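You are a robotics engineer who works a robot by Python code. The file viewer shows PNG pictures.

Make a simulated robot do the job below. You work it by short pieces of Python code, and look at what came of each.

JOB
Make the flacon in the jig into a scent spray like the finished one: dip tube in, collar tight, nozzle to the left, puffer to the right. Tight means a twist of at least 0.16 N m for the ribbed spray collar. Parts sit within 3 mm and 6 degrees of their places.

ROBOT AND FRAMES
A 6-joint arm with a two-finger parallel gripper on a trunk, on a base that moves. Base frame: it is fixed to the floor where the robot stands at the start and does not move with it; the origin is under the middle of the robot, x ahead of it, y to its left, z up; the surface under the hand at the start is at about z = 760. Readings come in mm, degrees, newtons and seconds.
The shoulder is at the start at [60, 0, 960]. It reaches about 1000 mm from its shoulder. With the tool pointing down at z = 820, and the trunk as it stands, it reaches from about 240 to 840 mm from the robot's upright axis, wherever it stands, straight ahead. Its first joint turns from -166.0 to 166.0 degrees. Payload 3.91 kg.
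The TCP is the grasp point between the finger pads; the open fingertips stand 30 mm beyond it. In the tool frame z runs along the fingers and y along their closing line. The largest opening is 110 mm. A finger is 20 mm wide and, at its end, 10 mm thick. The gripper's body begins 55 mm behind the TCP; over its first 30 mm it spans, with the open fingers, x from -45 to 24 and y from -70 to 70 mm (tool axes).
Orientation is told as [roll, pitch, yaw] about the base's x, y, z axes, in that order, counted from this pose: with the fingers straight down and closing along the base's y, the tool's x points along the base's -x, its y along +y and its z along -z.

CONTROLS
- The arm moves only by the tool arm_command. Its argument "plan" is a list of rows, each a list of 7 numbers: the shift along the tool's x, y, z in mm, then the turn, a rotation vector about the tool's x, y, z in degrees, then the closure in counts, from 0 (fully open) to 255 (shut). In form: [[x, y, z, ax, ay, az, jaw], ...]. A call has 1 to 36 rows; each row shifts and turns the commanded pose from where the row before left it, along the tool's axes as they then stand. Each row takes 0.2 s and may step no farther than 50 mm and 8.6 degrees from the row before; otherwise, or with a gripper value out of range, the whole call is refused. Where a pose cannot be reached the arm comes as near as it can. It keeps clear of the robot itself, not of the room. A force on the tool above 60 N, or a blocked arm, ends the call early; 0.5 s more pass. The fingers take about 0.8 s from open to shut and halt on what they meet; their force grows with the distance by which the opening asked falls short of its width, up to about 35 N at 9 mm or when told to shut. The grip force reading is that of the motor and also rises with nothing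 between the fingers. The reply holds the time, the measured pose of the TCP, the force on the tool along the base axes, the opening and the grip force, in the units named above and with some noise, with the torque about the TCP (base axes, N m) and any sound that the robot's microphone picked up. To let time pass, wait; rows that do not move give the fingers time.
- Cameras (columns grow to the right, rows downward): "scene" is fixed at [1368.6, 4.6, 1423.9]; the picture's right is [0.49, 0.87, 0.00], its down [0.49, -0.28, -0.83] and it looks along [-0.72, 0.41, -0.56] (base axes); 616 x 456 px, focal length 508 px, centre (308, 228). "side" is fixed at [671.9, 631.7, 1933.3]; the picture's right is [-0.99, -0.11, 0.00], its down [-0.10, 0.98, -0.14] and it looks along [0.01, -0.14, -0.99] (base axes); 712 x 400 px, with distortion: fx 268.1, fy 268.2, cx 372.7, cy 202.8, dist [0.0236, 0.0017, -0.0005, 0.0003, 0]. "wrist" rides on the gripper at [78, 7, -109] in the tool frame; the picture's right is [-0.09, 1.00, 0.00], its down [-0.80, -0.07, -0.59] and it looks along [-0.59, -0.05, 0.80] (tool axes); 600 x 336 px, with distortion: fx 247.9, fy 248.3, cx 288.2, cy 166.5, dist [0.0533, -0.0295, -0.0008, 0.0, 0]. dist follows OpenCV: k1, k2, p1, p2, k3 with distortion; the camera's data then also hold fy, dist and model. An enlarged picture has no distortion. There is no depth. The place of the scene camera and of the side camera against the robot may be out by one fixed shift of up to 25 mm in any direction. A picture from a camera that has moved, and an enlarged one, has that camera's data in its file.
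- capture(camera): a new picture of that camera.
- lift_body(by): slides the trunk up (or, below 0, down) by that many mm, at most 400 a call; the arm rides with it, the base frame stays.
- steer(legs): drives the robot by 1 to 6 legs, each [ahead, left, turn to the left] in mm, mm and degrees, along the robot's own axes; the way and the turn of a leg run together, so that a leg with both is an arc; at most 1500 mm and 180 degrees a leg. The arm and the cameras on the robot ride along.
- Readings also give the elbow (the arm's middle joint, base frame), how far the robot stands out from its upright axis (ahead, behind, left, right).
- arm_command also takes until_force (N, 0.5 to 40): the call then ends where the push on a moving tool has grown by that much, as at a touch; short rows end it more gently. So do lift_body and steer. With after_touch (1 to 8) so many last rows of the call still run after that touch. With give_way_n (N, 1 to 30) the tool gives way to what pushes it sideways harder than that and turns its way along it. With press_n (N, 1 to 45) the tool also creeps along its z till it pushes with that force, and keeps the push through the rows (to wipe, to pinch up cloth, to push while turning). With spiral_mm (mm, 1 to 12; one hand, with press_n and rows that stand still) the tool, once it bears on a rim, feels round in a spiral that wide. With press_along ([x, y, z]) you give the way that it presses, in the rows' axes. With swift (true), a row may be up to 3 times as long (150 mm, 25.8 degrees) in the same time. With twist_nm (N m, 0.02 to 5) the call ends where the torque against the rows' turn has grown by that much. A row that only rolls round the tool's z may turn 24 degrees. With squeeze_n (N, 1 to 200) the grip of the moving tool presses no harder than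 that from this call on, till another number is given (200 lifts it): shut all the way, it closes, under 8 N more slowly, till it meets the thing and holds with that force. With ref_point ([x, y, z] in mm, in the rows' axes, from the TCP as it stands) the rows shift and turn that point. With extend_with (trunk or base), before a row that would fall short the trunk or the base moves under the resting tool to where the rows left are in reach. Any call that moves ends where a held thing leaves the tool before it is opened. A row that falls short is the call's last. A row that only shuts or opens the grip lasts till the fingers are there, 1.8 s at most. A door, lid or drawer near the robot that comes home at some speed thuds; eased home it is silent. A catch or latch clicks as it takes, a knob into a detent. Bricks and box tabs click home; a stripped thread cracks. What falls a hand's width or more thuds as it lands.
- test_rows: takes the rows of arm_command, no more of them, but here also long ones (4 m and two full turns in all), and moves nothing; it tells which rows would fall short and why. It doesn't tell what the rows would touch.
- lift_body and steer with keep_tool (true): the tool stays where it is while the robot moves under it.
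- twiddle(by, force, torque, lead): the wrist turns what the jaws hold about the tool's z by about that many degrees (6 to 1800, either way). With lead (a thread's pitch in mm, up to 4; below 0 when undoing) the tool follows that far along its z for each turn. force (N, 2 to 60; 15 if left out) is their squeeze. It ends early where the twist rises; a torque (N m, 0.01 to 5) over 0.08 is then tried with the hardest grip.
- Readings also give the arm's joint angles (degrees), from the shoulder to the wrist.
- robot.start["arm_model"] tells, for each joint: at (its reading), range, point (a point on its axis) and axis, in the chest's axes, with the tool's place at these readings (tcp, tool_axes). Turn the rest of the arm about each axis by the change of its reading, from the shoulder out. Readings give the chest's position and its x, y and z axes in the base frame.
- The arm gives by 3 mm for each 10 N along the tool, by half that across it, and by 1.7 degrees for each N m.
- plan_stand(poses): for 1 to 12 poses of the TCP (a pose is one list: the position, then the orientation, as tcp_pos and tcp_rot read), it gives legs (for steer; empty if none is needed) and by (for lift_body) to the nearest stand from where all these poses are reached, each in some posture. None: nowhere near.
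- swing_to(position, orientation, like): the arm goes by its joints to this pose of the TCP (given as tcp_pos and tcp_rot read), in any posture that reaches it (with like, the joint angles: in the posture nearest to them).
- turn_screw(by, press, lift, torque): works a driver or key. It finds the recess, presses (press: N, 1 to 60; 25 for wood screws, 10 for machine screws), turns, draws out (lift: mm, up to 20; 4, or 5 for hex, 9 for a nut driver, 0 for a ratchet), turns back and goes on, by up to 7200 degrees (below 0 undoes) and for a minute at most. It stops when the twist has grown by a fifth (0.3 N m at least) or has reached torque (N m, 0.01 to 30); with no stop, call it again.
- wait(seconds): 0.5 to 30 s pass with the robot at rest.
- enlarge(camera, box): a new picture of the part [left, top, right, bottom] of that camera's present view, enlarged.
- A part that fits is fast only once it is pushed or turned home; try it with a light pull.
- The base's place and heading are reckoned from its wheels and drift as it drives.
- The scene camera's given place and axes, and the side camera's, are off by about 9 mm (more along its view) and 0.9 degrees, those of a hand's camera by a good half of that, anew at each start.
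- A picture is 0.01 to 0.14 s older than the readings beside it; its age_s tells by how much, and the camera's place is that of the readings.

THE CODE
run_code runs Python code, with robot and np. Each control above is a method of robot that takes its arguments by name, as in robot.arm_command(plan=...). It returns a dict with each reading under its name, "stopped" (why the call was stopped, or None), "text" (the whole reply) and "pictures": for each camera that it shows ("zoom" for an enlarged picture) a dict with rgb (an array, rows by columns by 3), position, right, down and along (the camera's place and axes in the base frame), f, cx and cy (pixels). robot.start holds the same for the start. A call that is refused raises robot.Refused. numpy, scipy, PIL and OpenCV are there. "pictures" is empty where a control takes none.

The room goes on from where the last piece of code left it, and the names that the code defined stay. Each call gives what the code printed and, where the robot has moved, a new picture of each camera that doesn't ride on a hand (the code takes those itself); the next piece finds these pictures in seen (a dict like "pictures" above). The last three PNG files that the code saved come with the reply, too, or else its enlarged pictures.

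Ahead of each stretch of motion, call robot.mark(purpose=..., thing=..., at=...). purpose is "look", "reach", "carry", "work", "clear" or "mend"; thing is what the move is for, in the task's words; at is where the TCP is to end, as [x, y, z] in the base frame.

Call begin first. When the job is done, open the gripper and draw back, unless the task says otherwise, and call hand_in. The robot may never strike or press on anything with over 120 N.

Request:
begin()

```text
The code runs in /workdir/runs/start0.
time_s: 0.0
tcp_pos: [494.5, 320.0, 1065.0]
tcp_rot: [-0.1, 0.0, 0.0]
wrist_force: [0.1, 0.0, 0.1]
moment: [0.01, 0.01, 0.0]
grip_width: 110.0
grip_force: 0.1
joint angles: [-43.3, 31.3, 0.0, 64.0, 0.0, 84.7, 43.3]
elbow: [190.3, 122.3, 1352.9]
trunk travel left (down, up): [-375.0, 165.0]
robot x, y, heading: [-2.8, -0.4, -0.2]
stands out: [545.0, 280.0, 417.0, 280.0]
chest position: [1.0, 1.5, 960.1]
chest axes: [[1.0, 0.0, -0.0008], [0.0, 1.0, -0.0011], [0.0008, 0.0011, 1.0]]
at 0 s; pictures: scene, side
```

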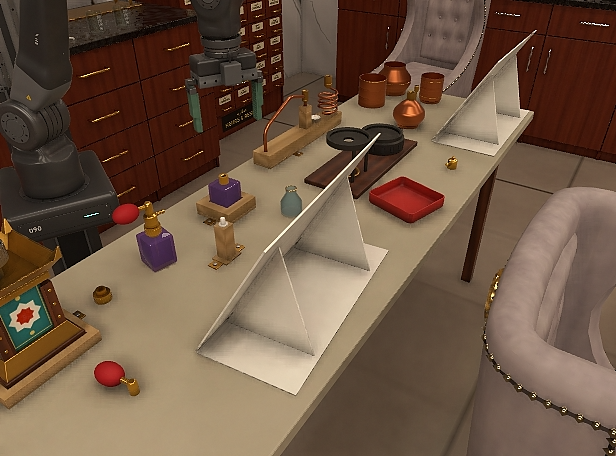

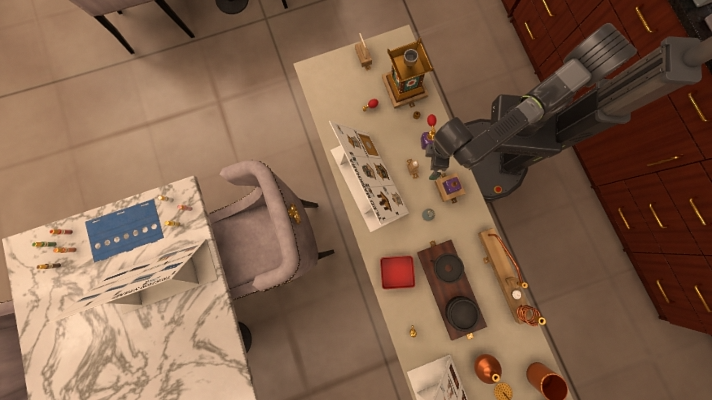

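```python
from PIL import Image
import json
def sv(p,name):
    Image.fromarray(p['rgb']).save(name)
print(robot.start.keys())
print(robot.start['arm_model'])
r=robot.enlarge(camera='scene',box=[80,150,320,330]); sv(r['pictures']['zoom'],'a.png')
r=robot.enlarge(camera='side',box=[330,80,490,240]); sv(r['pictures']['zoom'],'b.png')
r=robot.capture(camera='wrist'); sv(r['pictures']['wrist'],'c.png')
print({k:v for k,v in r['pictures']['wrist'].items() if k!='rgb'})
```

```text
dict_keys(['stopped', 'text', 'time_s', 'tcp_pos', 'tcp_rot', 'wrist_force', 'moment', 'grip_width', 'grip_force', 'joint angles', 'elbow', 'trunk travel left (down, up)', 'robot x, y, heading', 'stands out', 'chest position', 'chest axes', 'pictures', 'arm_model'])
{'at': [-43.31, 31.28, 0.0, 64.0, 0.0, 84.72, 43.31], 'range': [[-164.0, 164.0], [-84.0, 118.0], [0.0, 0.0], [2.0, 152.0], [-164.0, 164.0], [-115.0, 115.0], [-172.0, 172.0]], 'point': [[59.4, -0.9, -179.8], [59.2, -1.1, 0.2], [107.9, 44.7, 110.5], [190.3, 122.3, 393.9], [270.4, 197.9, 333.6], [492.5, 317.7, 311.5], [492.6, 317.8, 241.5]], 'axis': [[0.0008, 0.0011, -1.0], [-0.6859, 0.7277, 0.0003], [0.0, 0.0, 0.0], [-0.6859, 0.7277, 0.0003], [0.7247, 0.6831, -0.0906], [-0.6859, 0.7277, 0.0002], [0.0009, 0.0011, -1.0]], 'slides': [False, False, False, False, False, False, False], 'tcp': [492.7, 317.9, 106.5], 'tool_axes': [[-1.0, 0.0001, -0.0009], [0.0001, 1.0, 0.0011], [0.0009, 0.0011, -1.0]]}
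{'position': array([ 416.7,  327.7, 1172.8]), 'right': array([ 8.710e-02,  9.962e-01, -8.000e-04]), 'down': array([ 0.801 , -0.0696,  0.5947]), 'along': array([ 0.5923, -0.0524, -0.804 ]), 'f': 247.9, 'cx': 288.2, 'cy': 166.5, 'fy': 248.3, 'dist': array([ 0.0533, -0.0295, -0.0008,  0.    ,  0.    ]), 'model': 'radial', 'age_s': 0.126}
at 0 s; pictures: a.png, b.png, c.png
```

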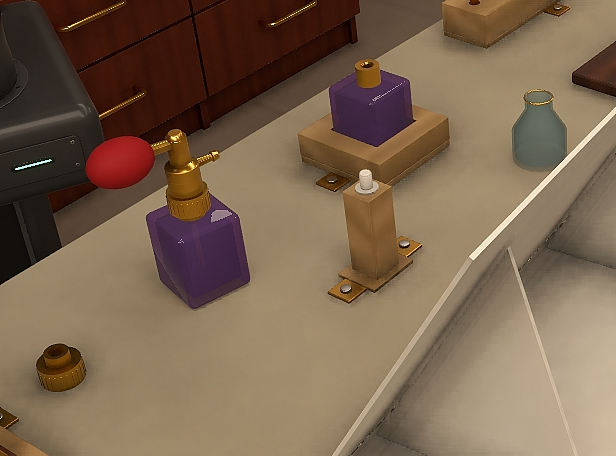

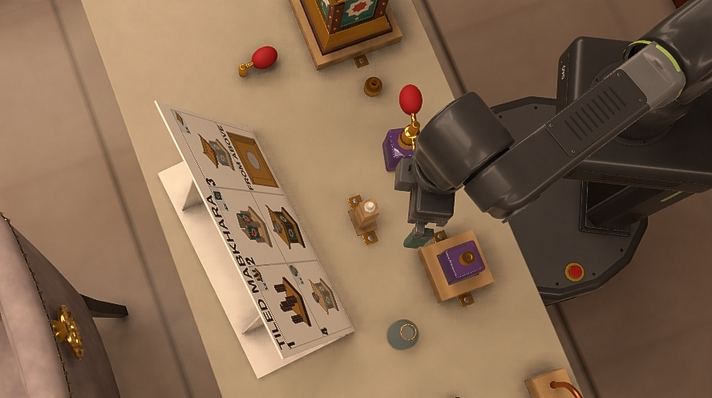

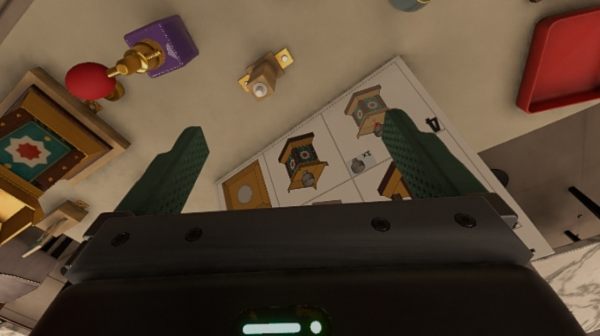

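```python
def zoom(cam,box,name):
    r=robot.enlarge(camera=cam,box=box); p=r['pictures']['zoom']; sv(p,name); return p
Z={}
Z['s_fin']=zoom('scene',[100,190,200,280],'a.png')
Z['s_puf']=zoom('scene',[80,345,160,405],'b.png')
Z['s_noz']=zoom('scene',[412,135,492,195],'c.png')
print({k:v for k,v in Z['s_fin'].items() if k!='rgb'},Z['s_fin']['rgb'].shape)
```

```text
{'position': array([1368.6,    4.6, 1423.9]), 'right': array([0.4948, 0.869 , 0.    ]), 'down': array([ 0.4904, -0.2792, -0.8256]), 'along': array([-0.7174,  0.4085, -0.5643]), 'f': 2571.7, 'cx': 1108.5, 'cy': 192.5, 'age_s': 0.109} (456, 616, 3)
at 0 s; pictures: a.png, b.png, c.png
```

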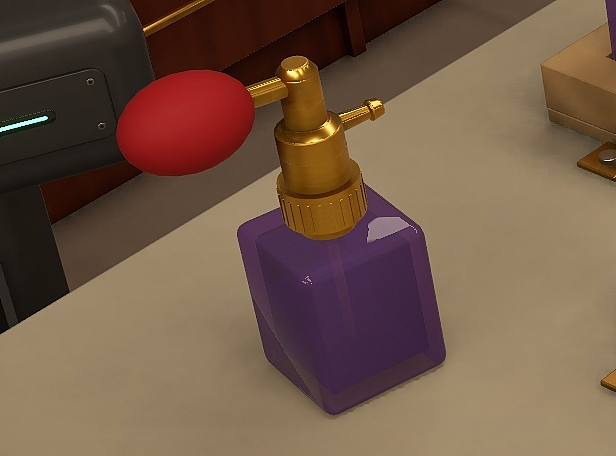

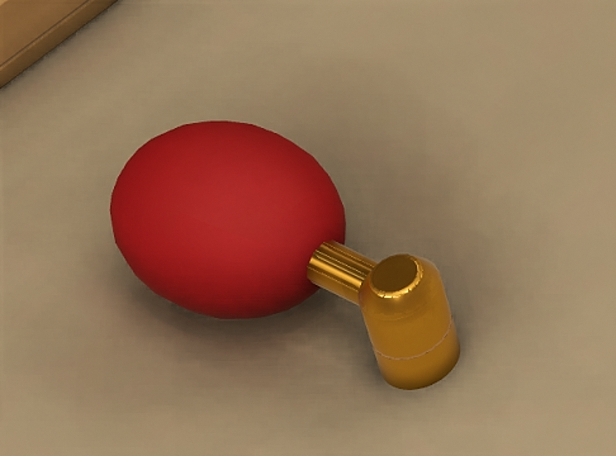

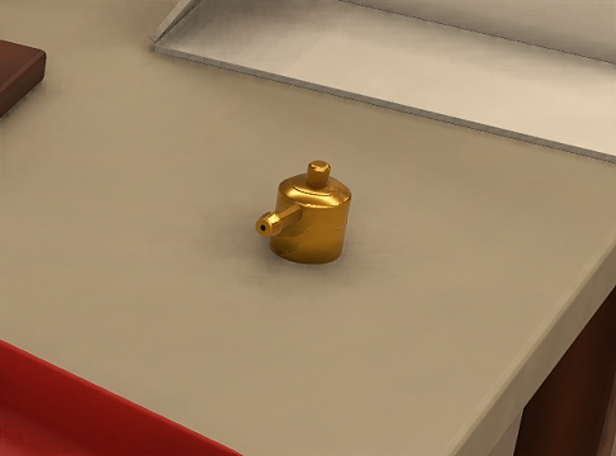

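```python
Z['s_col']=zoom('scene',[72,273,132,318],'a.png')
Z['s_tub']=zoom('scene',[185,210,265,270],'b.png')
Z['s_fla']=zoom('scene',[185,165,265,225],'c.png')
```

```text
at 0 s; pictures: a.png, b.png, c.png
```

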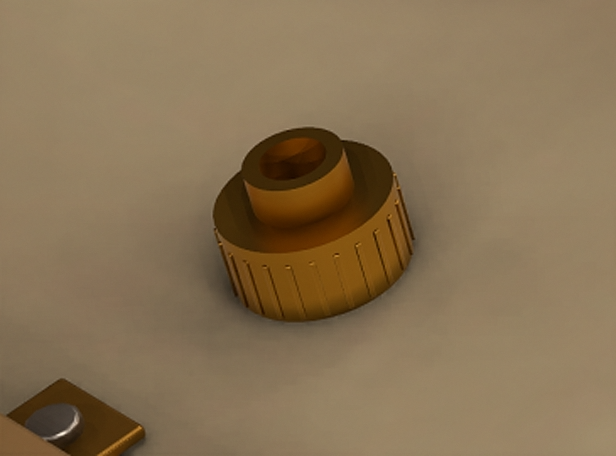

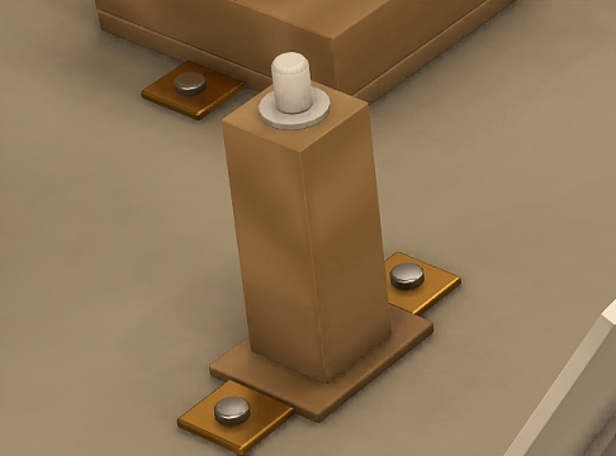

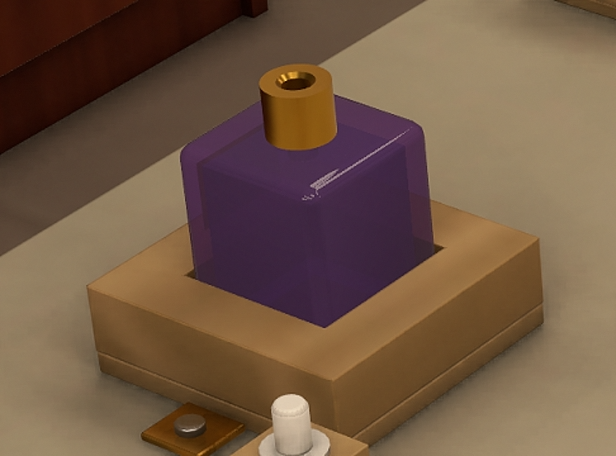

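```python
Z['d_fla']=zoom('side',[395,150,485,205],'a.png')
Z['d_fin']=zoom('side',[350,92,460,154],'b.png')
Z['d_noz']=zoom('side',[372,305,452,350],'c.png')
```

```text
at 0 s; pictures: a.png, b.png, c.png
```

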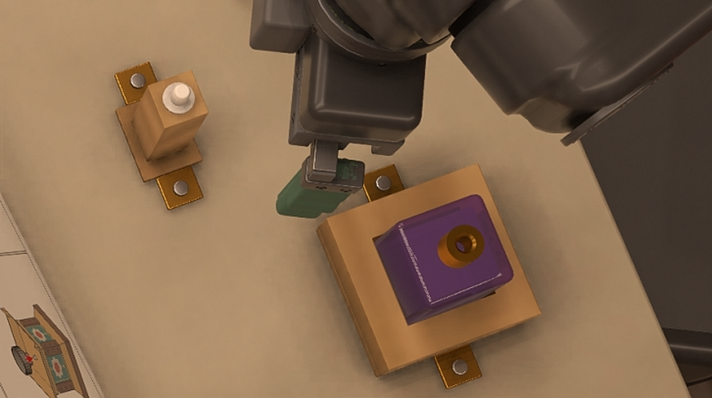

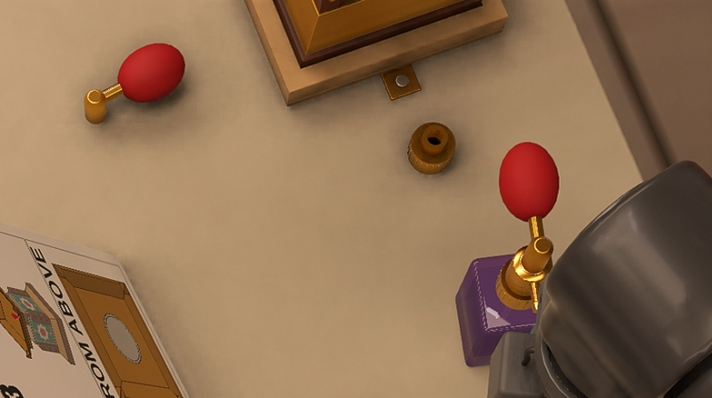

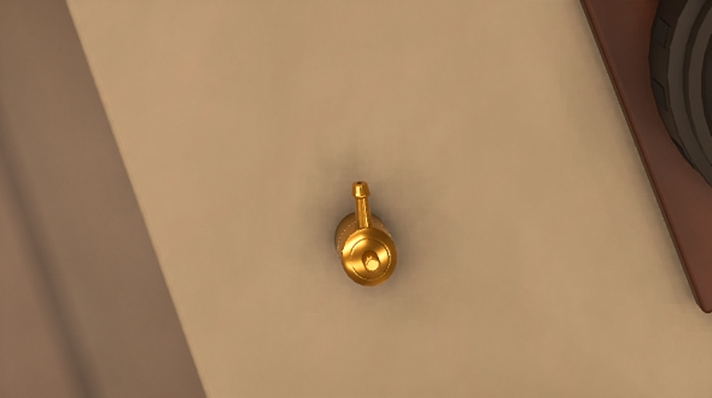

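```python
Z['w_fin']=zoom('wrist',[50,10,210,110],'a.png')
Z['w_tub']=zoom('wrist',[210,40,320,105],'b.png')
Z['w_top']=zoom('wrist',[200,0,500,170],'c.png')
```

```text
at 0 s; pictures: a.png, b.png, c.png
```

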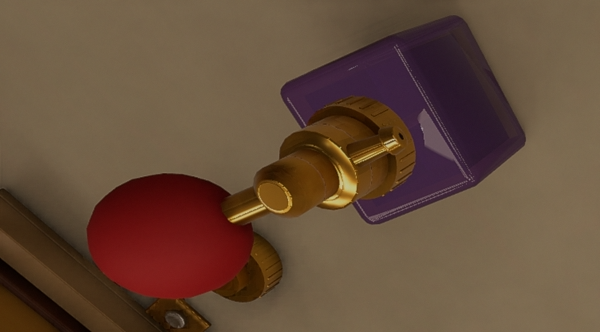

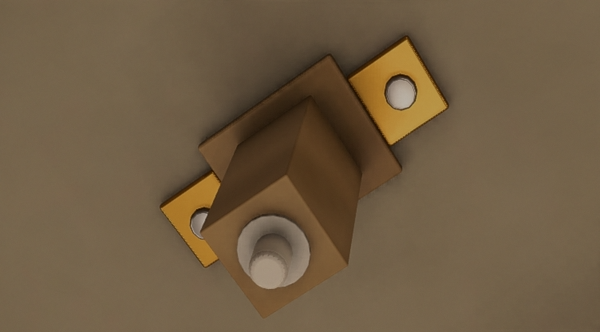

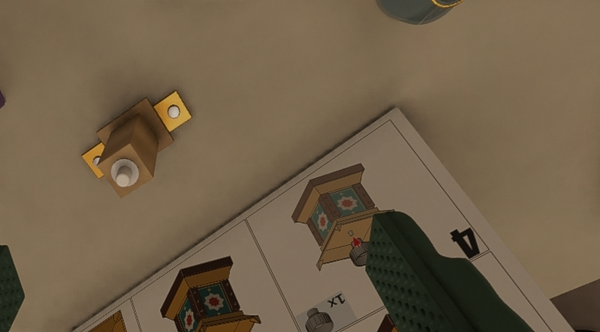

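```python
import cv2
from scipy.spatial.transform import Rotation as Rot
def ray(p,u,v):
    if 'dist' in p and p['dist'] is not None and np.any(np.abs(p['dist'])>0):
        K=np.array([[p['f'],0,p['cx']],[0,p.get('fy',p['f']),p['cy']],[0,0,1]])
        x,y=cv2.undistortPoints(np.array([[[u,v]]],float),K,np.array(p['dist'],float))[0,0]
    else:
        x=(u-p['cx'])/p['f']; y=(v-p['cy'])/p.get('fy',p['f'])
    d=np.array(p['along'])+x*np.array(p['right'])+y*np.array(p['down'])
    return np.array(p['position'],float), d/np.linalg.norm(d)
def tri(*obs):
    A=np.zeros((3,3));b=np.zeros(3);R=[]
    for p,u,v in obs:
        o,d=ray(p,u,v);M=np.eye(3)-np.outer(d,d);A+=M;b+=M@o;R.append((o,M))
    X=np.linalg.solve(A,b)
    return X.round(1),[round(float(np.linalg.norm(M@(X-o))),1) for o,M in R]
def onz(p,u,v,z):
    o,d=ray(p,u,v); return (o+d*(z-o[2])/d[2]).round(1)
def proj(p,X):
    d=np.array(X,float)-p['position']
    x=d@p['right']/(d@p['along']);y=d@p['down']/(d@p['along'])
    if 'dist' in p and p['dist'] is not None:
        k1,k2,p1,p2,k3=p['dist'];r2=x*x+y*y;g=1+k1*r2+k2*r2*r2+k3*r2**3
        x,y=x*g+2*p1*x*y+p2*(r2+2*x*x),y*g+p1*(r2+2*y*y)+2*p2*x*y
    return np.array([p['cx']+p['f']*x,p['cy']+p.get('fy',p['f'])*y])
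print('tube top',tri((Z['s_tub'],290,62),(Z['d_fla'],181,92)),tri((Z['s_tub'],290,62),(Z['w_tub'],268,271)),tri((Z['d_fla'],181,92),(Z['w_tub'],268,271)))
print('screw L',tri((Z['s_tub'],407,272),(Z['d_fla'],181,187)),tri((Z['s_tub'],407,272),(Z['w_tub'],401,93)),tri((Z['d_fla'],181,187),(Z['w_tub'],401,93)))
print('screw R',tri((Z['s_tub'],232,406),(Z['d_fla'],137,80)))
print('fin top',tri((Z['s_fin'],294,63),(Z['d_fin'],543,245)),tri((Z['s_fin'],294,63),(Z['w_fin'],273,196)),tri((Z['d_fin'],543,245),(Z['w_fin'],273,196)))
print('neck top',tri((Z['s_fla'],295,80),(Z['d_fla'],465,243)))
print('collar top',tri((Z['s_col'],293,158),(Z['d_fin'],435,138)))
print('puffer top',tri((Z['s_puf'],396,273),(Z['d_fin'],94,97)))
print('puffer bulb',tri((Z['s_puf'],228,220),(Z['d_fin'],151,72)))
print('noz top',tri((Z['s_noz'],319,165),(Z['d_noz'],372,265)))
print('noz tip',tri((Z['s_noz'],263,228),(Z['d_noz'],360,183)))
print('fin bulb',tri((Z['s_fin'],186,123),(Z['d_fin'],529,181)),tri((Z['s_fin'],186,123),(Z['w_fin'],170,236)))
print('fin noz tip',tri((Z['s_fin'],381,107),(Z['w_fin'],401,136)))
```

```text
tube top (array([525.8, 288. , 850.3]), [4.9, 4.9]) (array([529.6, 280.7, 856.3]), [1.2, 1.2]) (array([529.8, 284.6, 847. ]), [6.8, 6.8])
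screw L (array([508.9, 320.6, 757.5]), [3.9, 3.9]) (array([512.2, 314.4, 762.9]), [1.0, 1.0]) (array([512.4, 317.3, 748.8]), [5.0, 5.0])
screw R (array([541.8, 254.3, 756.3]), [4.3, 4.3])
fin top (array([468.9, 157.8, 896.3]), [6.5, 6.5]) (array([475.9, 150.9, 904.7]), [0.0, 0.0]) (array([473.9, 169.7, 922.6]), [6.5, 6.5])
neck top (array([356.9, 358.3, 850.6]), [6.1, 6.1])
collar top (array([527.5,  29.5, 771.5]), [6.7, 6.7])
puffer top (array([773.9,  25.8, 768.5]), [4.0, 4.0])
puffer bulb (array([735.7,  -1.7, 761.4]), [4.1, 4.1])
noz top (array([468.7, 980.4, 797.1]), [2.0, 2.0])
noz tip (array([474.7, 950.8, 781.8]), [1.7, 1.7])
fin bulb (array([479.7, 112.3, 888.9]), [6.6, 6.6]) (array([486.7, 106.1, 897.4]), [0.2, 0.2])
fin noz tip (array([468.5, 181.3, 871.1]), [0.5, 0.5])
at 0 s; pictures: none, as the robot has not moved
```

```python
Z['s_hand']=zoom('scene',[170,50,290,140],'a.png')
Z['w_fL']=zoom('wrist',[90,110,290,222],'b.png')
Z['w_fR']=zoom('wrist',[340,95,540,207],'c.png')
st=robot.start
def Rtool(rot):
    return Rot.from_euler('xyz',rot,degrees=True).as_matrix()@np.diag([-1.,1,-1])
T0=(np.array(st['tcp_pos']),Rtool(st['tcp_rot']))
for nm in ['s_hand','d_fla','w_fL','w_fR']:
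    for y in (-65,-55,55,65):
        print(nm,y,[proj(Z[nm],T0[0]+T0[1]@np.array([x,y,30])).round(0) for x in (-10,10)])
```

```text
s_hand -65 [array([130., 430.]), array([112., 411.])]
s_hand -55 [array([156., 425.]), array([137., 406.])]
s_hand 55 [array([429., 367.]), array([407., 350.])]
s_hand 65 [array([452., 362.]), array([431., 345.])]
d_fla -65 [array([297., -88.]), array([338., -84.])]
d_fla -55 [array([296., -68.]), array([337., -64.])]
d_fla 55 [array([278., 152.]), array([320., 157.])]
d_fla 65 [array([277., 173.]), array([319., 177.])]
w_fL -65 [array([299., 138.]), array([269.,  60.])]
w_fL -55 [array([343., 135.]), array([315.,  56.])]
w_fL 55 [array([838.,  98.]), array([850.,  13.])]
w_fL 65 [array([885.,  95.]), array([900.,   9.])]
w_fR -65 [array([-431.,  183.]), array([-462.,  104.])]
w_fR -55 [array([-388.,  179.]), array([-415.,  100.])]
w_fR 55 [array([109., 142.]), array([120.,  57.])]
w_fR 65 [array([156., 139.]), array([171.,  53.])]
at 0 s; pictures: a.png, b.png, c.png
```

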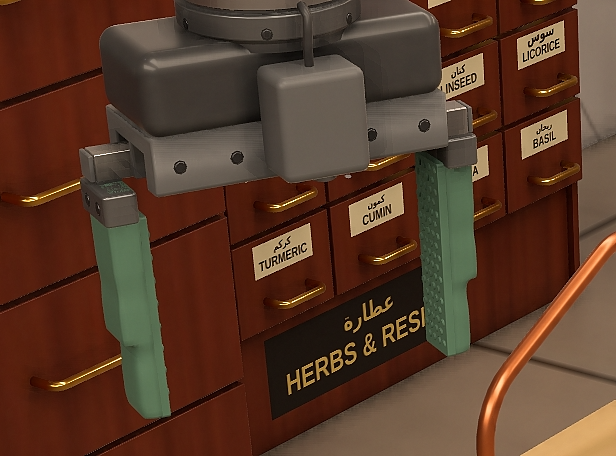

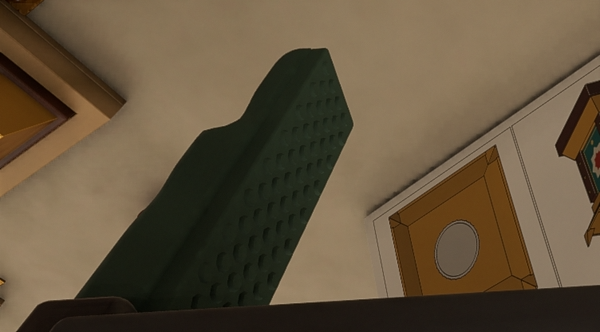

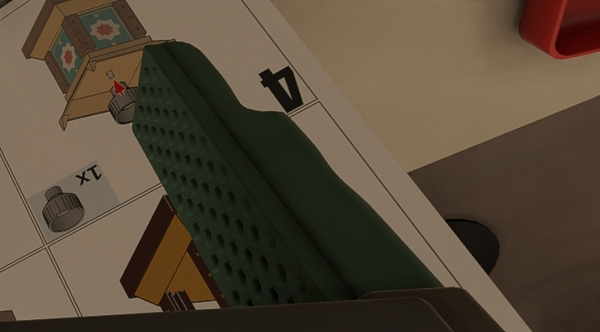

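```python
Z['d_base']=zoom('side',[400,20,712,330],'a.png')
Z['s_base']=zoom('scene',[0,100,280,310],'b.png')
Z['d_left']=zoom('side',[340,200,600,400],'c.png')
S0=robot.start['pictures']
for uv in [(407,26),(560,365),(294,64),(418,399)]:
    print(uv,onz(S0['side'],*uv,755))
for uv in [(52,279),(250,161),(533,112),(290,452)]:
    print(uv,onz(S0['scene'],*uv,757))
```

```text
(407, 26) [ 616.4 -410.2  755. ]
(560, 365) [-127.2 1039.7  755. ]
(294, 64) [1131.7 -156.1  755. ]
(418, 399) [ 427.2 1229.6  755. ]
(52, 279) [423.1 -55.  757. ]
(250, 161) [140.2 511.5 757. ]
(533, 112) [ 285.3 1527.   757. ]
(290, 452) [996.2 187.4 757. ]
at 0 s; pictures: a.png, b.png, c.png
```

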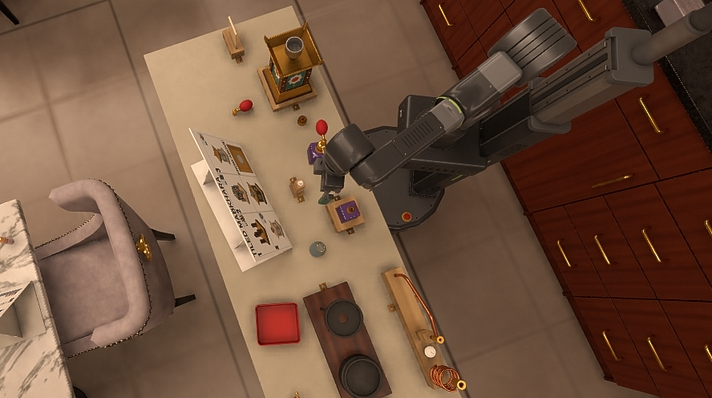

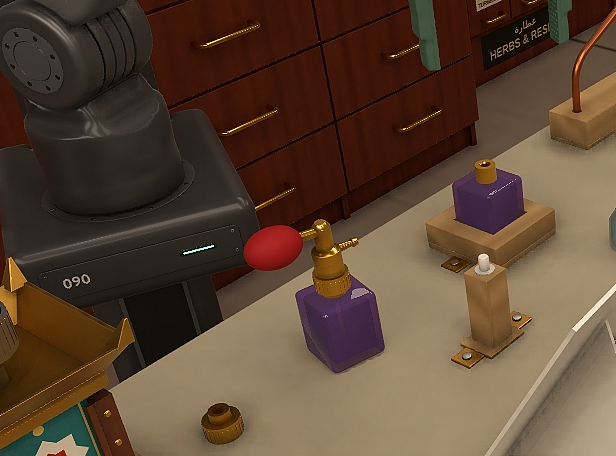

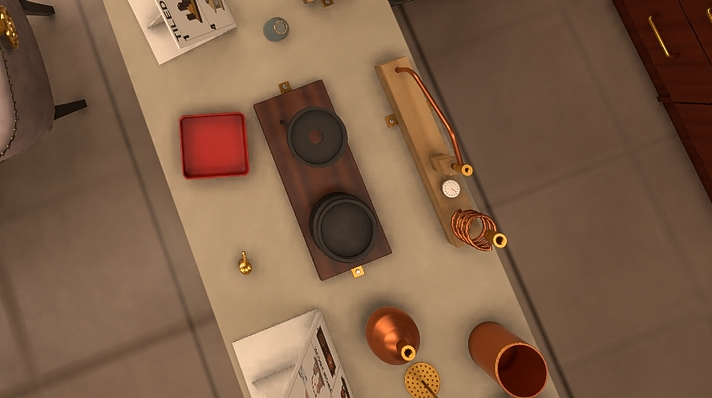

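```python
poses=[[529,282,875,0,0,27],[357,356,900,0,0,27],[531,24,795,0,0,0],[472,975,797,0,0,102],[357,356,900,0,0,-63],[777,20,800,0,0,-144]]
r=robot.plan_stand(poses=poses); print(r['text'] if r else r)
r=robot.plan_stand(poses=poses[:5]); print(r['text'] if r else r)
Z['s_card']=zoom('scene',[180,120,400,285],'a.png')
Z['d_card']=zoom('side',[300,105,460,240],'b.png')
Z['s_left']=zoom('scene',[240,40,500,235],'c.png')
```

```text
legs: [[150.0, 300.0, 0.0]]
by: -100.0
legs: [[75.0, 450.0, 0.0]]
by: -100.0
at 0 s; pictures: scene, side, a.png, b.png, c.png
```

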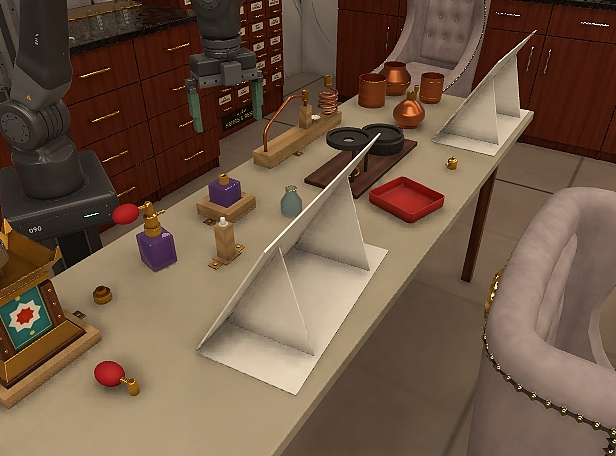

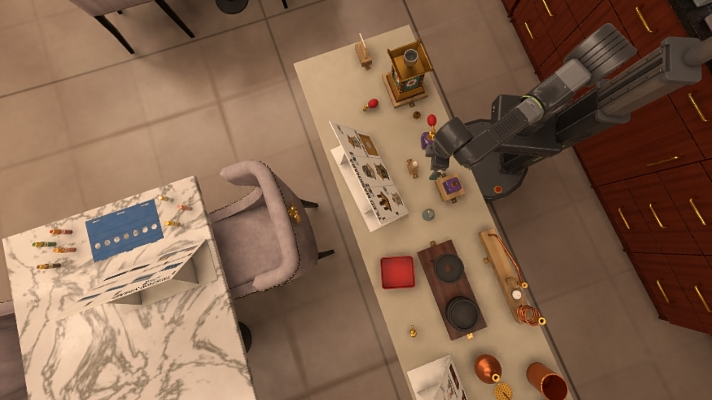

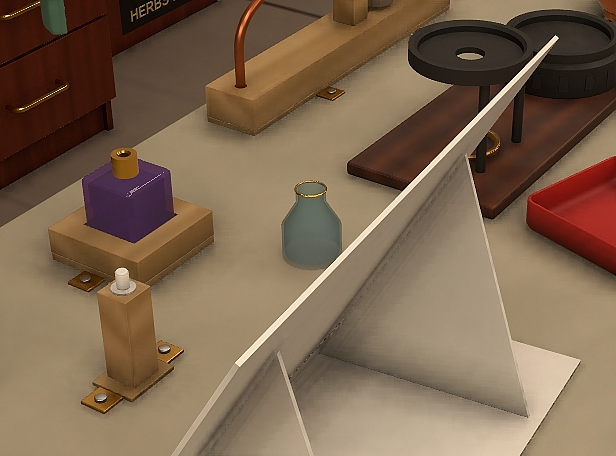

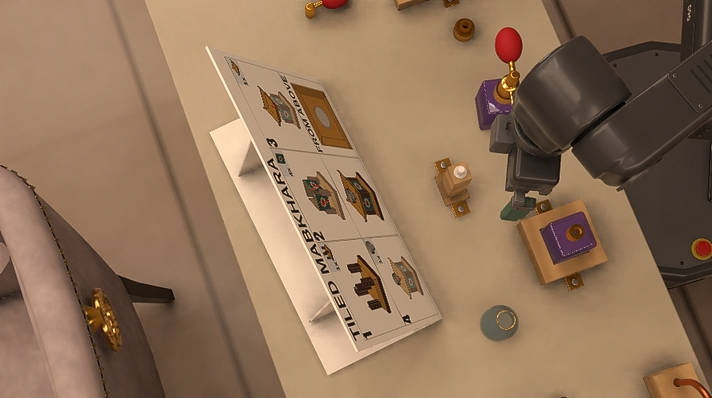

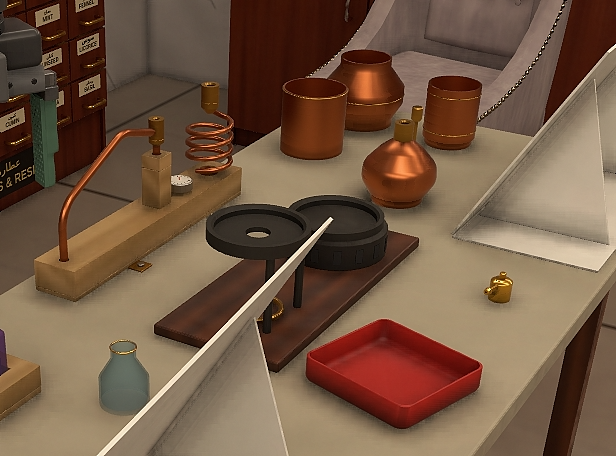

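```python
from scipy.optimize import least_squares
# every picture gets: cam name, tool pose (for the wrist), epoch (0 before any drive)
def tag(p,cam,T=None,ep=0):
    p['cam']=cam;p['T']=T;p['ep']=ep;return p
for k,p in Z.items():
    tag(p,{'s':'scene','d':'side','w':'wrist'}[k[0]],T0)
OBS=[] # (point name, picture key, u, v, sigma px)
def ob(name,*l,s=2.0):
    for k,u,v in l: OBS.append((name,k,u,v,s))
ob('tubetop',('s_tub',290,62),('d_fla',181,92),('w_tub',268,271))
ob('scrL',('s_tub',407,272),('d_fla',181,187),('w_tub',401,93))
ob('scrR',('s_tub',232,406),('d_fla',137,80))
ob('jscrR',('s_fla',190,423),('d_fla',383,183))
ob('fintop',('s_fin',294,63),('d_fin',543,245),('w_fin',273,196))
ob('neck',('s_fla',295,80),('d_fla',465,243))
ob('collar',('s_col',293,158),('d_fin',435,138))
ob('puftop',('s_puf',396,273),('d_fin',94,97))
ob('pufbulb',('s_puf',228,220),('d_fin',151,72))
ob('noztop',('s_noz',319,165),('d_noz',372,265))
ob('noztip',('s_noz',263,228),('d_noz',360,183))
ob('finbulb',('s_fin',186,123),('d_fin',529,181),('w_fin',170,236),s=3)
ob('finnoz',('s_fin',381,107),('w_fin',401,136),s=3)
ob('cardR',('s_card',238,362),('d_card',208,47))
ob('cardL',('s_card',557,37),('d_card',354,350))
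ob('cardB',('s_card',580,360),('d_card',330,374))
ob('cardF',('d_card',441,320),('w_top',397,107))
ob('mscr',('s_col',54,420),('d_fin',402,80),('w_fin',175,320))
ob('vase',('s_card',311,189),('d_card',506,319))
ob('jigc1',('s_fla',333,380),('d_fla',319,220),s=3)
ob('jigc2',('s_fla',88,287),('d_fla',479,165),s=3)
ob('jigc3',('s_fla',540,238),('d_fla',385,372),s=3)
TOOLOBS=[] # (tool xyz, picture key,u,v,sigma)
TOOLOBS+=[((10,-55,30),'w_fL',328,48,3),((-10,-55,30),'w_fL',353,126,3),((10,55,30),'w_fR',143,44,3),((-10,55,30),'w_fR',132,124,3),
 ((-10,-55,30),'s_hand',170,414,3),((-10,55,30),'s_hand',447,356,3),((10,55,30),'s_hand',425,340,3),((-10,63,30),'d_fla',278,209,5),((10,63,30),'d_fla',318,216,5)]
CAL={'scene':np.zeros(6),'side':np.zeros(6),'wrist':np.zeros(6),'drv':np.zeros((4,3))}
def drv(X,ep,C):   # robot-reckoned frame of epoch ep -> true frame
    if ep==0: return np.eye(3),np.zeros(3)
    d=C['drv'][ep]; return Rot.from_euler('z',d[2],degrees=True).as_matrix(),np.array([d[0],d[1],0])
def fix(p,C=None):
    C=C or CAL; c=C[p['cam']]; q={k:v for k,v in p.items()}
    dR=Rot.from_rotvec(c[3:],degrees=True).as_matrix(); dt=c[:3]
    if p['cam']=='wrist':
        Rt=p['T'][1]; dR=Rt@dR@Rt.T; dt=Rt@dt
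    q['position']=np.array(p['position'])+dt
    for k in('right','down','along'): q[k]=dR@np.array(p[k])
    if p['cam']=='wrist' and p['ep']:
        A,t=drv(None,p['ep'],C); q['position']=A@q['position']+t
        for k in('right','down','along'): q[k]=A@q[k]
    return q
PTS={}
def ba(verbose=True):
    names=sorted({o[0] for o in OBS if sum(1 for b in OBS if b[0]==o[0])>1})
    X0=[PTS[n] if n in PTS else tri(*[(fix(Z[k]),u,v) for m,k,u,v,s in OBS if m==n])[0] for n in names]
    def unpack(x):
        return {'scene':x[0:6],'side':x[6:12],'wrist':x[12:18],'drv':x[21:33].reshape(4,3)},x[18:21],dict(zip(names,x[33:].reshape(-1,3)))
    keys={o[1] for o in OBS}|{o[1] for o in TOOLOBS}
    def res(x,lab=None):
        C,sh,P=unpack(x);F={k:fix(Z[k],C) for k in keys};r=[]
        for n,k,u,v,s in OBS:
            if n not in P: continue
            f=F[k];dist=np.linalg.norm(P[n]-f['position'])
            sg=np.hypot(s,(0.4 if f['cam']=='wrist' else 0.15)*f['f']/dist)
            e=proj(f,P[n])-(u,v);r+=list(e/sg)
            if lab is not None: lab.append((n,k,(e*dist/f['f']).round(1)))
        for xt,k,u,v,s in TOOLOBS:
            f=F[k];T=Z[k]['T'];X=T[0]+T[1]@np.array(xt,float);A,t=drv(None,Z[k]['ep'],C);X=A@X+t
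            dist=np.linalg.norm(X-f['position']);sg=np.hypot(s,(0.2 if f['cam']=='wrist' else 0.7)*f['f']/dist)
            e=proj(f,X)-(u,v);r+=list(e/sg)
            if lab is not None: lab.append((xt,k,(e*dist/f['f']).round(1)))
        r+=list(sh/12)+list((C['scene'][:3]-sh)/6)+list((C['side'][:3]-sh)/6)+list(C['scene'][3:]/.6)+list(C['side'][3:]/.6)+list(C['wrist'][:3]/3.5)+list(C['wrist'][3:]/.4)
        r+=list((C['drv']/[15,15,1.5]).ravel())
        r+=[(P[n][2]-P[m][2])/.3 for n,m in SAMEZ if n in P and m in P]
        return np.array(r)
    x0=np.r_[CAL['scene'],CAL['side'],CAL['wrist'],np.zeros(3),CAL['drv'].ravel(),np.ravel(X0)]
    s=least_squares(res,x0,loss='soft_l1',f_scale=1.5)
    C,sh,P=unpack(s.x);CAL.update(C);PTS.update(P)
    lab=[];res(s.x,lab)
    if verbose:
        for k in C: print(k,C[k].round(2).tolist())
        print('cost',round(s.cost,1),'n',len(s.fun))
        for n in P: print(n,P[n].round(1))
        print([ (a,b,c.tolist()) for a,b,c in lab if np.abs(c).max()>0.9])
SAMEZ=[('scrL','scrR'),('scrL','jscrR'),('scrL','mscr'),('jigc1','jigc2'),('jigc1','jigc3')]
ba()
```

```text
scene [-10.83, -3.66, -7.25, -0.09, 0.01, -0.08]
side [-0.33, -11.56, 9.93, -0.19, -0.05, 0.64]
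wrist [-2.48, -1.44, 1.33, 0.59, -0.23, 0.56]
drv [[-0.0, 0.0, 0.0], [0.0, 0.0, -0.0], [-0.0, -0.0, 0.0], [0.0, 0.0, -0.0]]
cost 13.9 n 154
cardB [686.1 581.1 762.6]
cardF [528.6 479.3 762.4]
cardL [ 656.4  556.8 1025.7]
cardR [ 877.4  210.4 1024.5]
collar [537.8  20.1 785.7]
finbulb [488.5 101.  898. ]
finnoz [470.6 175.8 871.4]
fintop [477.8 145.7 904.8]
jigc1 [430.5 322.3 791.6]
jigc2 [340.5 277.4 791.5]
jigc3 [385.2 410.9 791.6]
jscrR [390.8 288.7 765.6]
mscr [563.8 -31.  765.6]
neck [362.4 343.6 855.7]
noztip [471.2 937.9 778.6]
noztop [464.6 968.1 793.1]
pufbulb [745.   -8.6 779. ]
puftop [782.3  18.1 786. ]
scrL [515.1 307.  765.6]
scrR [548.4 241.3 765.6]
tubetop [532.1 274.1 857.3]
vase [445.2 475.5 825.2]
[('cardB', 'd_card', [-2.4, 2.1]), ('jigc1', 'd_fla', [3.0, -1.0]), ('jigc2', 'd_fla', [-1.1, -0.8]), ('jigc3', 'd_fla', [1.1, -1.0]), ((-10, 55, 30), 'w_fR', [-0.4, 1.5]), ((10, 63, 30), 'd_fla', [-0.1, -1.5])]
at 0 s; pictures: none, as the robot has not moved
```

```python
for k in ('scene','side'): Z['0_'+k]=tag(dict(S0[k]),k,T0)
F=lambda k: fix(Z[k])
th=np.radians(26.8);N=np.array([np.cos(th),np.sin(th),0]);A_=np.array([-np.sin(th),np.cos(th),0])
na=lambda X:(round(float(np.dot(X,N))),round(float(np.dot(X,A_))),round(float(X[2])))
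print('leg foot',na(onz(F('0_scene'),469,281,0)))
for uv in [(52,279),(250,161),(533,112),(290,452)]: print('edge',na(onz(F('0_scene'),*uv,760)))
for uv in [(407,26),(560,365),(294,64),(418,399)]: print('edge',na(onz(F('0_side'),*uv,760)))
Z['d_car']=tag(zoom('side',[430,75,570,205],'a.png'),'side',T0)
Z['d_mab']=tag(zoom('side',[340,25,470,125],'b.png'),'side',T0)
Z['s_mab']=tag(zoom('scene',[0,200,220,420],'c.png'),'scene',T0)
for z in (740,760,780): print(z,onz(F('s_base'),254,226,z),onz(F('s_base'),18,285,z))
```

```text
leg foot (867, 1158, 0)
edge (354, -243, 760)
edge (359, 379, 760)
edge (939, 1201, 760)
edge (966, -286, 760)
edge (366, -670, 760)
edge (340, 967, 760)
edge (944, -669, 760)
edge (922, 893, 760)
740 [164.3 123.4 740. ] [ 161.2 -125.   740. ]
760 [199.6 119.7 760. ] [ 196.5 -121.2  760. ]
780 [234.8 116.1 780. ] [ 231.9 -117.5  780. ]
at 0 s; pictures: a.png, b.png, c.png
```

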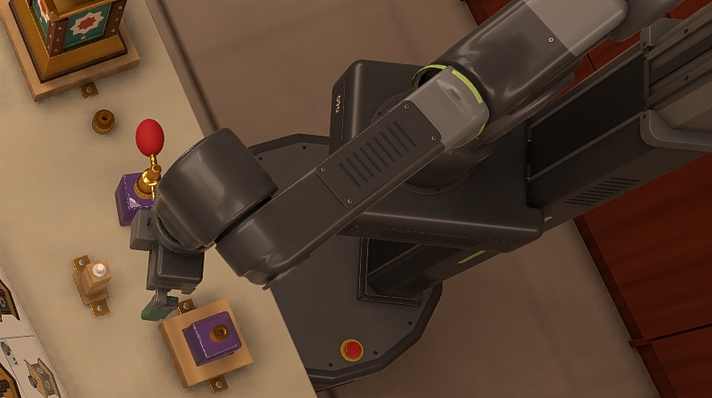

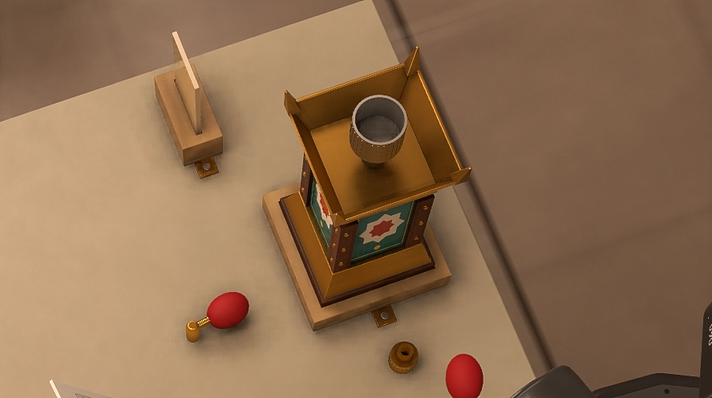

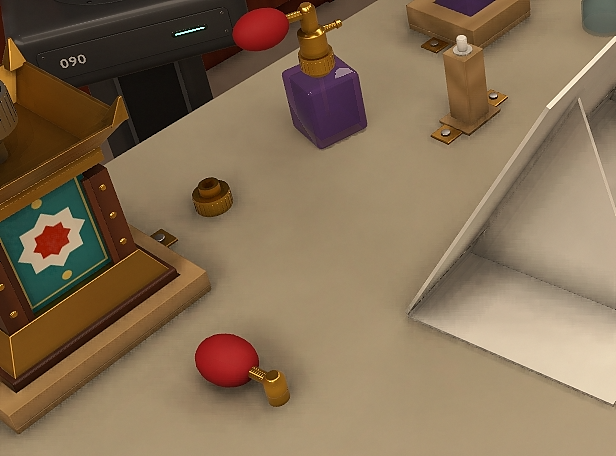

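```python
def t2(*l):
    X,e=tri(*[(F(k),u,v) for k,u,v in l]); return X,na(X),e
print('spike near',t2(('s_mab',121,97),('d_mab',470,169)))
print('spike far',t2(('s_mab',10,38),('d_mab',417,46)))
print('base c',t2(('s_mab',20,400),('d_mab',313,318)),t2(('s_mab',208,272),('d_mab',452,272)))
for uv in [(334,213),(287,91)]: print(na(onz(F('d_mab'),*uv,960)))
print('carr',t2(('s_base',18,285),('d_car',333,85)))
for k in ['collar','finbulb','fintop','puftop','noztop','neck','tubetop','vase']: print(k,na(PTS[k]))
Z['s_wr']=tag(zoom('scene',[130,0,310,135],'a.png'),'scene',T0)
Z['d_wr']=tag(zoom('side',[415,110,495,190],'b.png'),'side',T0)
Z['s_still']=tag(zoom('scene',[240,60,360,170],'c.png'),'scene',T0)
print('coil top',t2(('s_left',210,84),('d_left',500,240)),t2(('s_left',157,118),('d_left',467,170)))
print('black',t2(('s_left',259,222),('d_left',316,137)))
```

```text
spike near (array([527.7, -57. , 929.1]), (445, -289, 929), [45.0, 45.0])
spike far (array([ 596.9, -102.5, 1037.5]), (487, -361, 1038), [36.9, 36.9])
base c (array([ 630.5, -125.3,  668. ]), (506, -396, 668), [49.9, 49.9]) (array([519.5, -49.8, 727.5]), (441, -279, 728), [64.3, 64.3])
(562, -311, 960)
(559, -450, 960)
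carr (array([ 179.4, -112.3,  740.5]), (109, -181, 740), [14.0, 14.0])
collar (489, -225, 786)
finbulb (482, -130, 898)
fintop (492, -85, 905)
puftop (706, -337, 786)
noztop (851, 655, 793)
neck (478, 143, 856)
tubetop (599, 5, 857)
vase (612, 224, 825)
coil top (array([ 38.3, 825.4, 920. ]), (406, 719, 920), [0.3, 0.3]) (array([ 97.8, 711.1, 912.2]), (408, 591, 912), [0.1, 0.1])
black (array([370.5, 685.3, 883.5]), (640, 445, 884), [1.1, 1.1])
at 0 s; pictures: a.png, b.png, c.png
```

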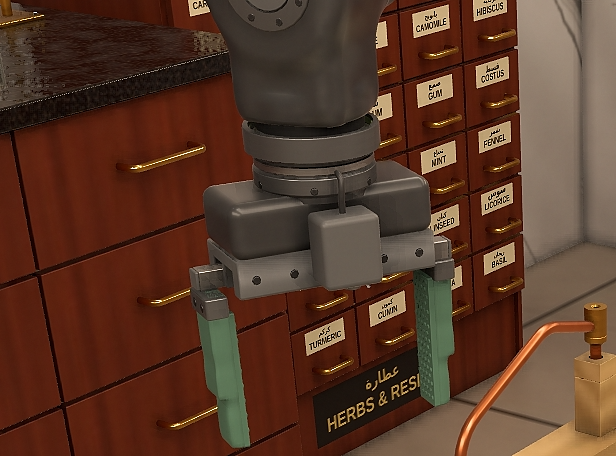

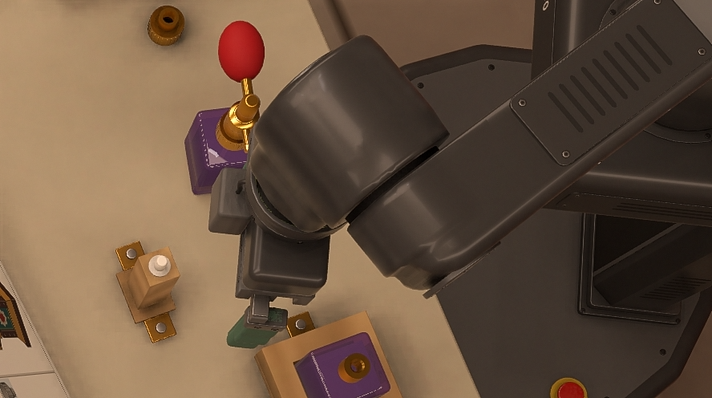

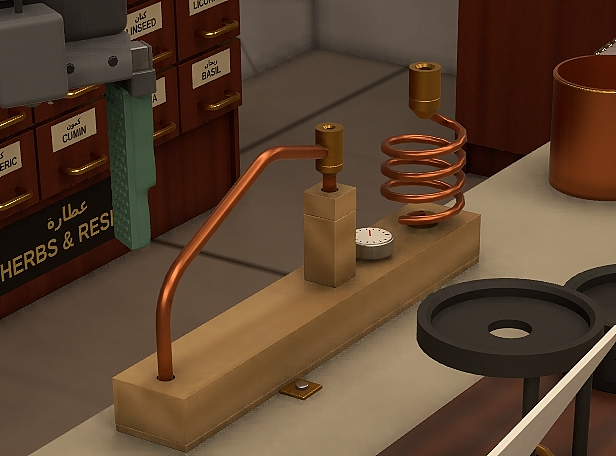

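```python
print('spike +n',t2(('s_mab',121,97),('d_mab',334,214)))
print('spike -n',t2(('s_mab',10,38),('d_mab',470,169)))
print('base c',t2(('s_mab',208,272),('d_mab',313,318)))
print('carr 090',t2(('s_base',77,281),('d_car',339,103)))
# what the wrist housing looks like
for z in (1240,1270,1300,1330):
    print(z,[ (onz(F('d_wr'),*uv,z)-[494.5,320,0]).round(0).tolist() for uv in [(365,37),(447,140),(252,165),(430,293),(350,225)]])
Z['s_arm']=tag(zoom('scene',[0,0,330,245],'a.png'),'scene',T0)
```

```text
spike +n (array([641.4, -20.7, 964.5]), (563, -308, 964), [0.4, 0.4])
spike -n (array([513.2, -85.1, 963.4]), (420, -307, 963), [0.6, 0.6])
base c (array([647.7,  -4.5, 784.9]), (576, -296, 785), [2.6, 2.6])
carr 090 (array([173. , -70.3, 734. ]), (123, -141, 734), [1.0, 1.0])
1240 [[-14.0, -65.0, 1240.0], [-63.0, -11.0, 1240.0], [43.0, 16.0, 1240.0], [-59.0, 77.0, 1240.0], [-13.0, 44.0, 1240.0]]
1270 [[-5.0, -50.0, 1270.0], [-52.0, 2.0, 1270.0], [48.0, 28.0, 1270.0], [-49.0, 86.0, 1270.0], [-5.0, 55.0, 1270.0]]
1300 [[3.0, -34.0, 1300.0], [-42.0, 16.0, 1300.0], [54.0, 40.0, 1300.0], [-39.0, 96.0, 1300.0], [3.0, 66.0, 1300.0]]
1330 [[11.0, -19.0, 1330.0], [-32.0, 29.0, 1330.0], [60.0, 52.0, 1330.0], [-29.0, 105.0, 1330.0], [11.0, 77.0, 1330.0]]
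at 0 s; pictures: a.png
```

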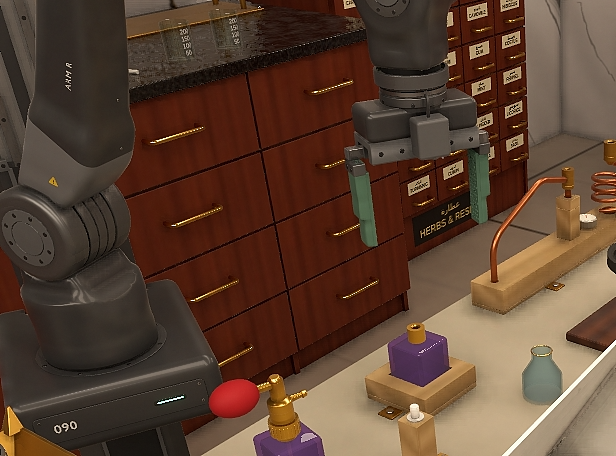

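```python
cur={'p':np.array(st['tcp_pos'],float),'R':Rtool(st['tcp_rot'])}
def rowto(p0,R0,p1,R1,jaw):
    return list(R0.T@(np.array(p1,float)-p0))+list(Rot.from_matrix(R0.T@R1).as_rotvec(degrees=True))+[jaw]
for z in (795,880,950):
  for d in (755,765,775,785,792):
    p1=np.array([60+d*np.cos(.6),d*np.sin(.6),z])
    r=robot.test_rows(plan=[rowto(cur['p'],cur['R'],p1,cur['R'],0)])
    print(z,d,r['text'].replace('\n',' | ')[:230])
```

```text
795 755 every row is in reach
795 765 every row is in reach
795 775 every row is in reach
795 785 every row is in reach
795 792 every row is in reach
880 755 every row is in reach
880 765 every row is in reach
880 775 every row is in reach
880 785 every row is in reach
880 792 would fall short: row 1 (row 1: joint 3 at its end (1 is at the shoulder); short by 12.0 mm and 0.0 degrees; the last pose is in reach with the trunk moved by 100.0 mm; with extend_with the robot looks for a place from which the r
950 755 every row is in reach
950 765 every row is in reach
950 775 would fall short: row 1 (row 1: joint 3 at its end (1 is at the shoulder); short by 8.0 mm and 0.0 degrees; the last pose is in reach with the trunk moved by 50.0 mm; with extend_with the robot looks for a place from which the row
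950 785 would fall short: row 1 (row 1: joint 3 at its end (1 is at the shoulder); short by 19.0 mm and 0.0 degrees; the last pose is in reach with the trunk moved by 100.0 mm; with extend_with the robot looks for a place from which the r
950 792 would fall short: row 1 (row 1: joint 3 at its end (1 is at the shoulder); short by 28.0 mm and 0.0 degrees; the last pose is in reach with the trunk moved by 150.0 mm; with extend_with the robot looks for a place from which the r
at 0 s; pictures: scene, side
```

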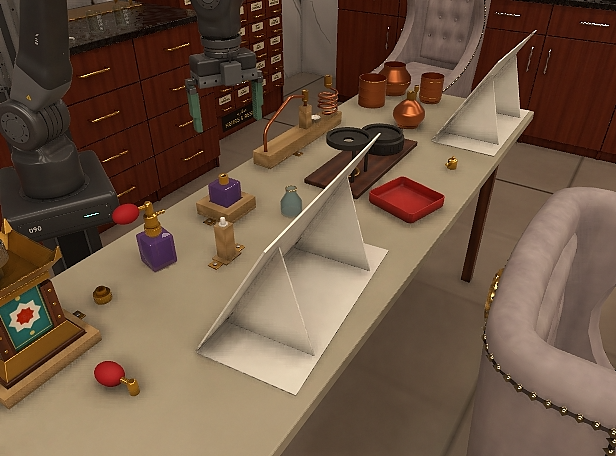

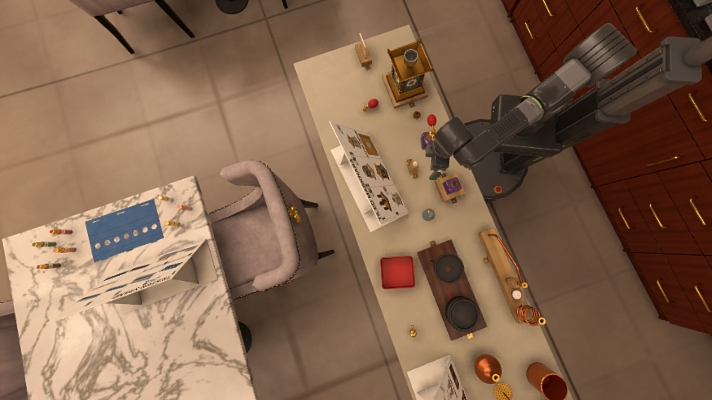

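```python
def ang(a,b): d=np.array(b)-np.array(a); return round(float(np.degrees(np.arctan2(d[1],d[0]))),1),round(float(np.hypot(d[0],d[1])),1)
f=F('s_fin')
a,b,c=[onz(f,*uv,761) for uv in [(270,363),(333,415),(445,363)]]; print('fin bottom',a,b,c,ang(a,b),ang(b,c))
f=F('w_fin')
print('w edges',ang(onz(f,286,85,838),onz(f,388,39,838)),ang(onz(f,398,48,840),onz(f,468,175,840)),ang(onz(f,380,222,840),onz(f,468,184,840)),ang(onz(f,466,22,762),onz(f,525,135,762)))
print('nozzle',ang(PTS['fintop'],PTS['finnoz']),'bulb',ang(PTS['fintop'],PTS['finbulb']))
f=F('d_fla')
print('jig flacon',ang(onz(f,400,228,840),onz(f,430,302,840)),ang(onz(f,435,305,840),onz(f,505,276,840)))
print('loose nozzle',ang(PTS['noztop'],PTS['noztip']),'loose bulb',ang(PTS['puftop'],PTS['pufbulb']))
def circ(p,c,r,n=60):
    t=np.linspace(0,2*np.pi,n);return np.array([proj(p,np.array(c)+[r*np.cos(a),r*np.sin(a),0]) for a in t])
def overlay(k,circs,name,pts=(),sc=2,lines=()):
    p=F(k);im=cv2.resize(np.ascontiguousarray(p['rgb']),None,fx=sc,fy=sc,interpolation=cv2.INTER_CUBIC)
    for c,r in circs:
        q=(circ(p,c,r)+.5)*sc-.5
        cv2.polylines(im,[(q*16).astype(np.int32)],True,(0,255,255),1,cv2.LINE_AA,4)
    for X in pts:
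        q=(proj(p,X)+.5)*sc-.5;cv2.drawMarker(im,(int(round(q[0])),int(round(q[1]))),(0,255,0),cv2.MARKER_CROSS,12,1)
    for a,b in lines:
        q=(np.array([proj(p,a),proj(p,b)])+.5)*sc-.5
        cv2.polylines(im,[(q*16).astype(np.int32)],False,(0,255,0),1,cv2.LINE_AA,4)
    Image.fromarray(im).save(name)
def at(P,z): return [P[0],P[1],z]
P=PTS['tubetop'];overlay('s_tub',[(at(P,857.3),4),(at(P,845),4),(at(P,845),7.5),(at(P,843.5),7.5)],'a.png')
P=PTS['collar'];overlay('s_col',[(at(P,785.7),8),(at(P,785.7),5),(at(P,777),8),(at(P,777),14.5),(at(P,761),14.5)],'b.png')
P=PTS['fintop'];overlay('s_fin',[(at(P,904.8),4.5),(at(P,883),6.5),(at(P,879),11.5),(at(P,860),11.5),(at(P,860),14.5),(at(P,844),14.5)],'c.png')
```

```text
fin bottom [461.5 114.1 761. ] [507.8 127.2 761. ] [497.4 176.6 761. ] (15.8, 48.1) (101.9, 50.5)
w edges (103.8, 44.0) (12.3, 44.6) (105.1, 41.1) (13.7, 47.3)
nozzle (103.4, 31.0) bulb (-76.6, 45.9)
jig flacon (116.4, 46.3) (-150.7, 44.6)
loose nozzle (-77.6, 30.8) loose bulb (-144.5, 45.8)
at 0 s; pictures: a.png, b.png, c.png
```

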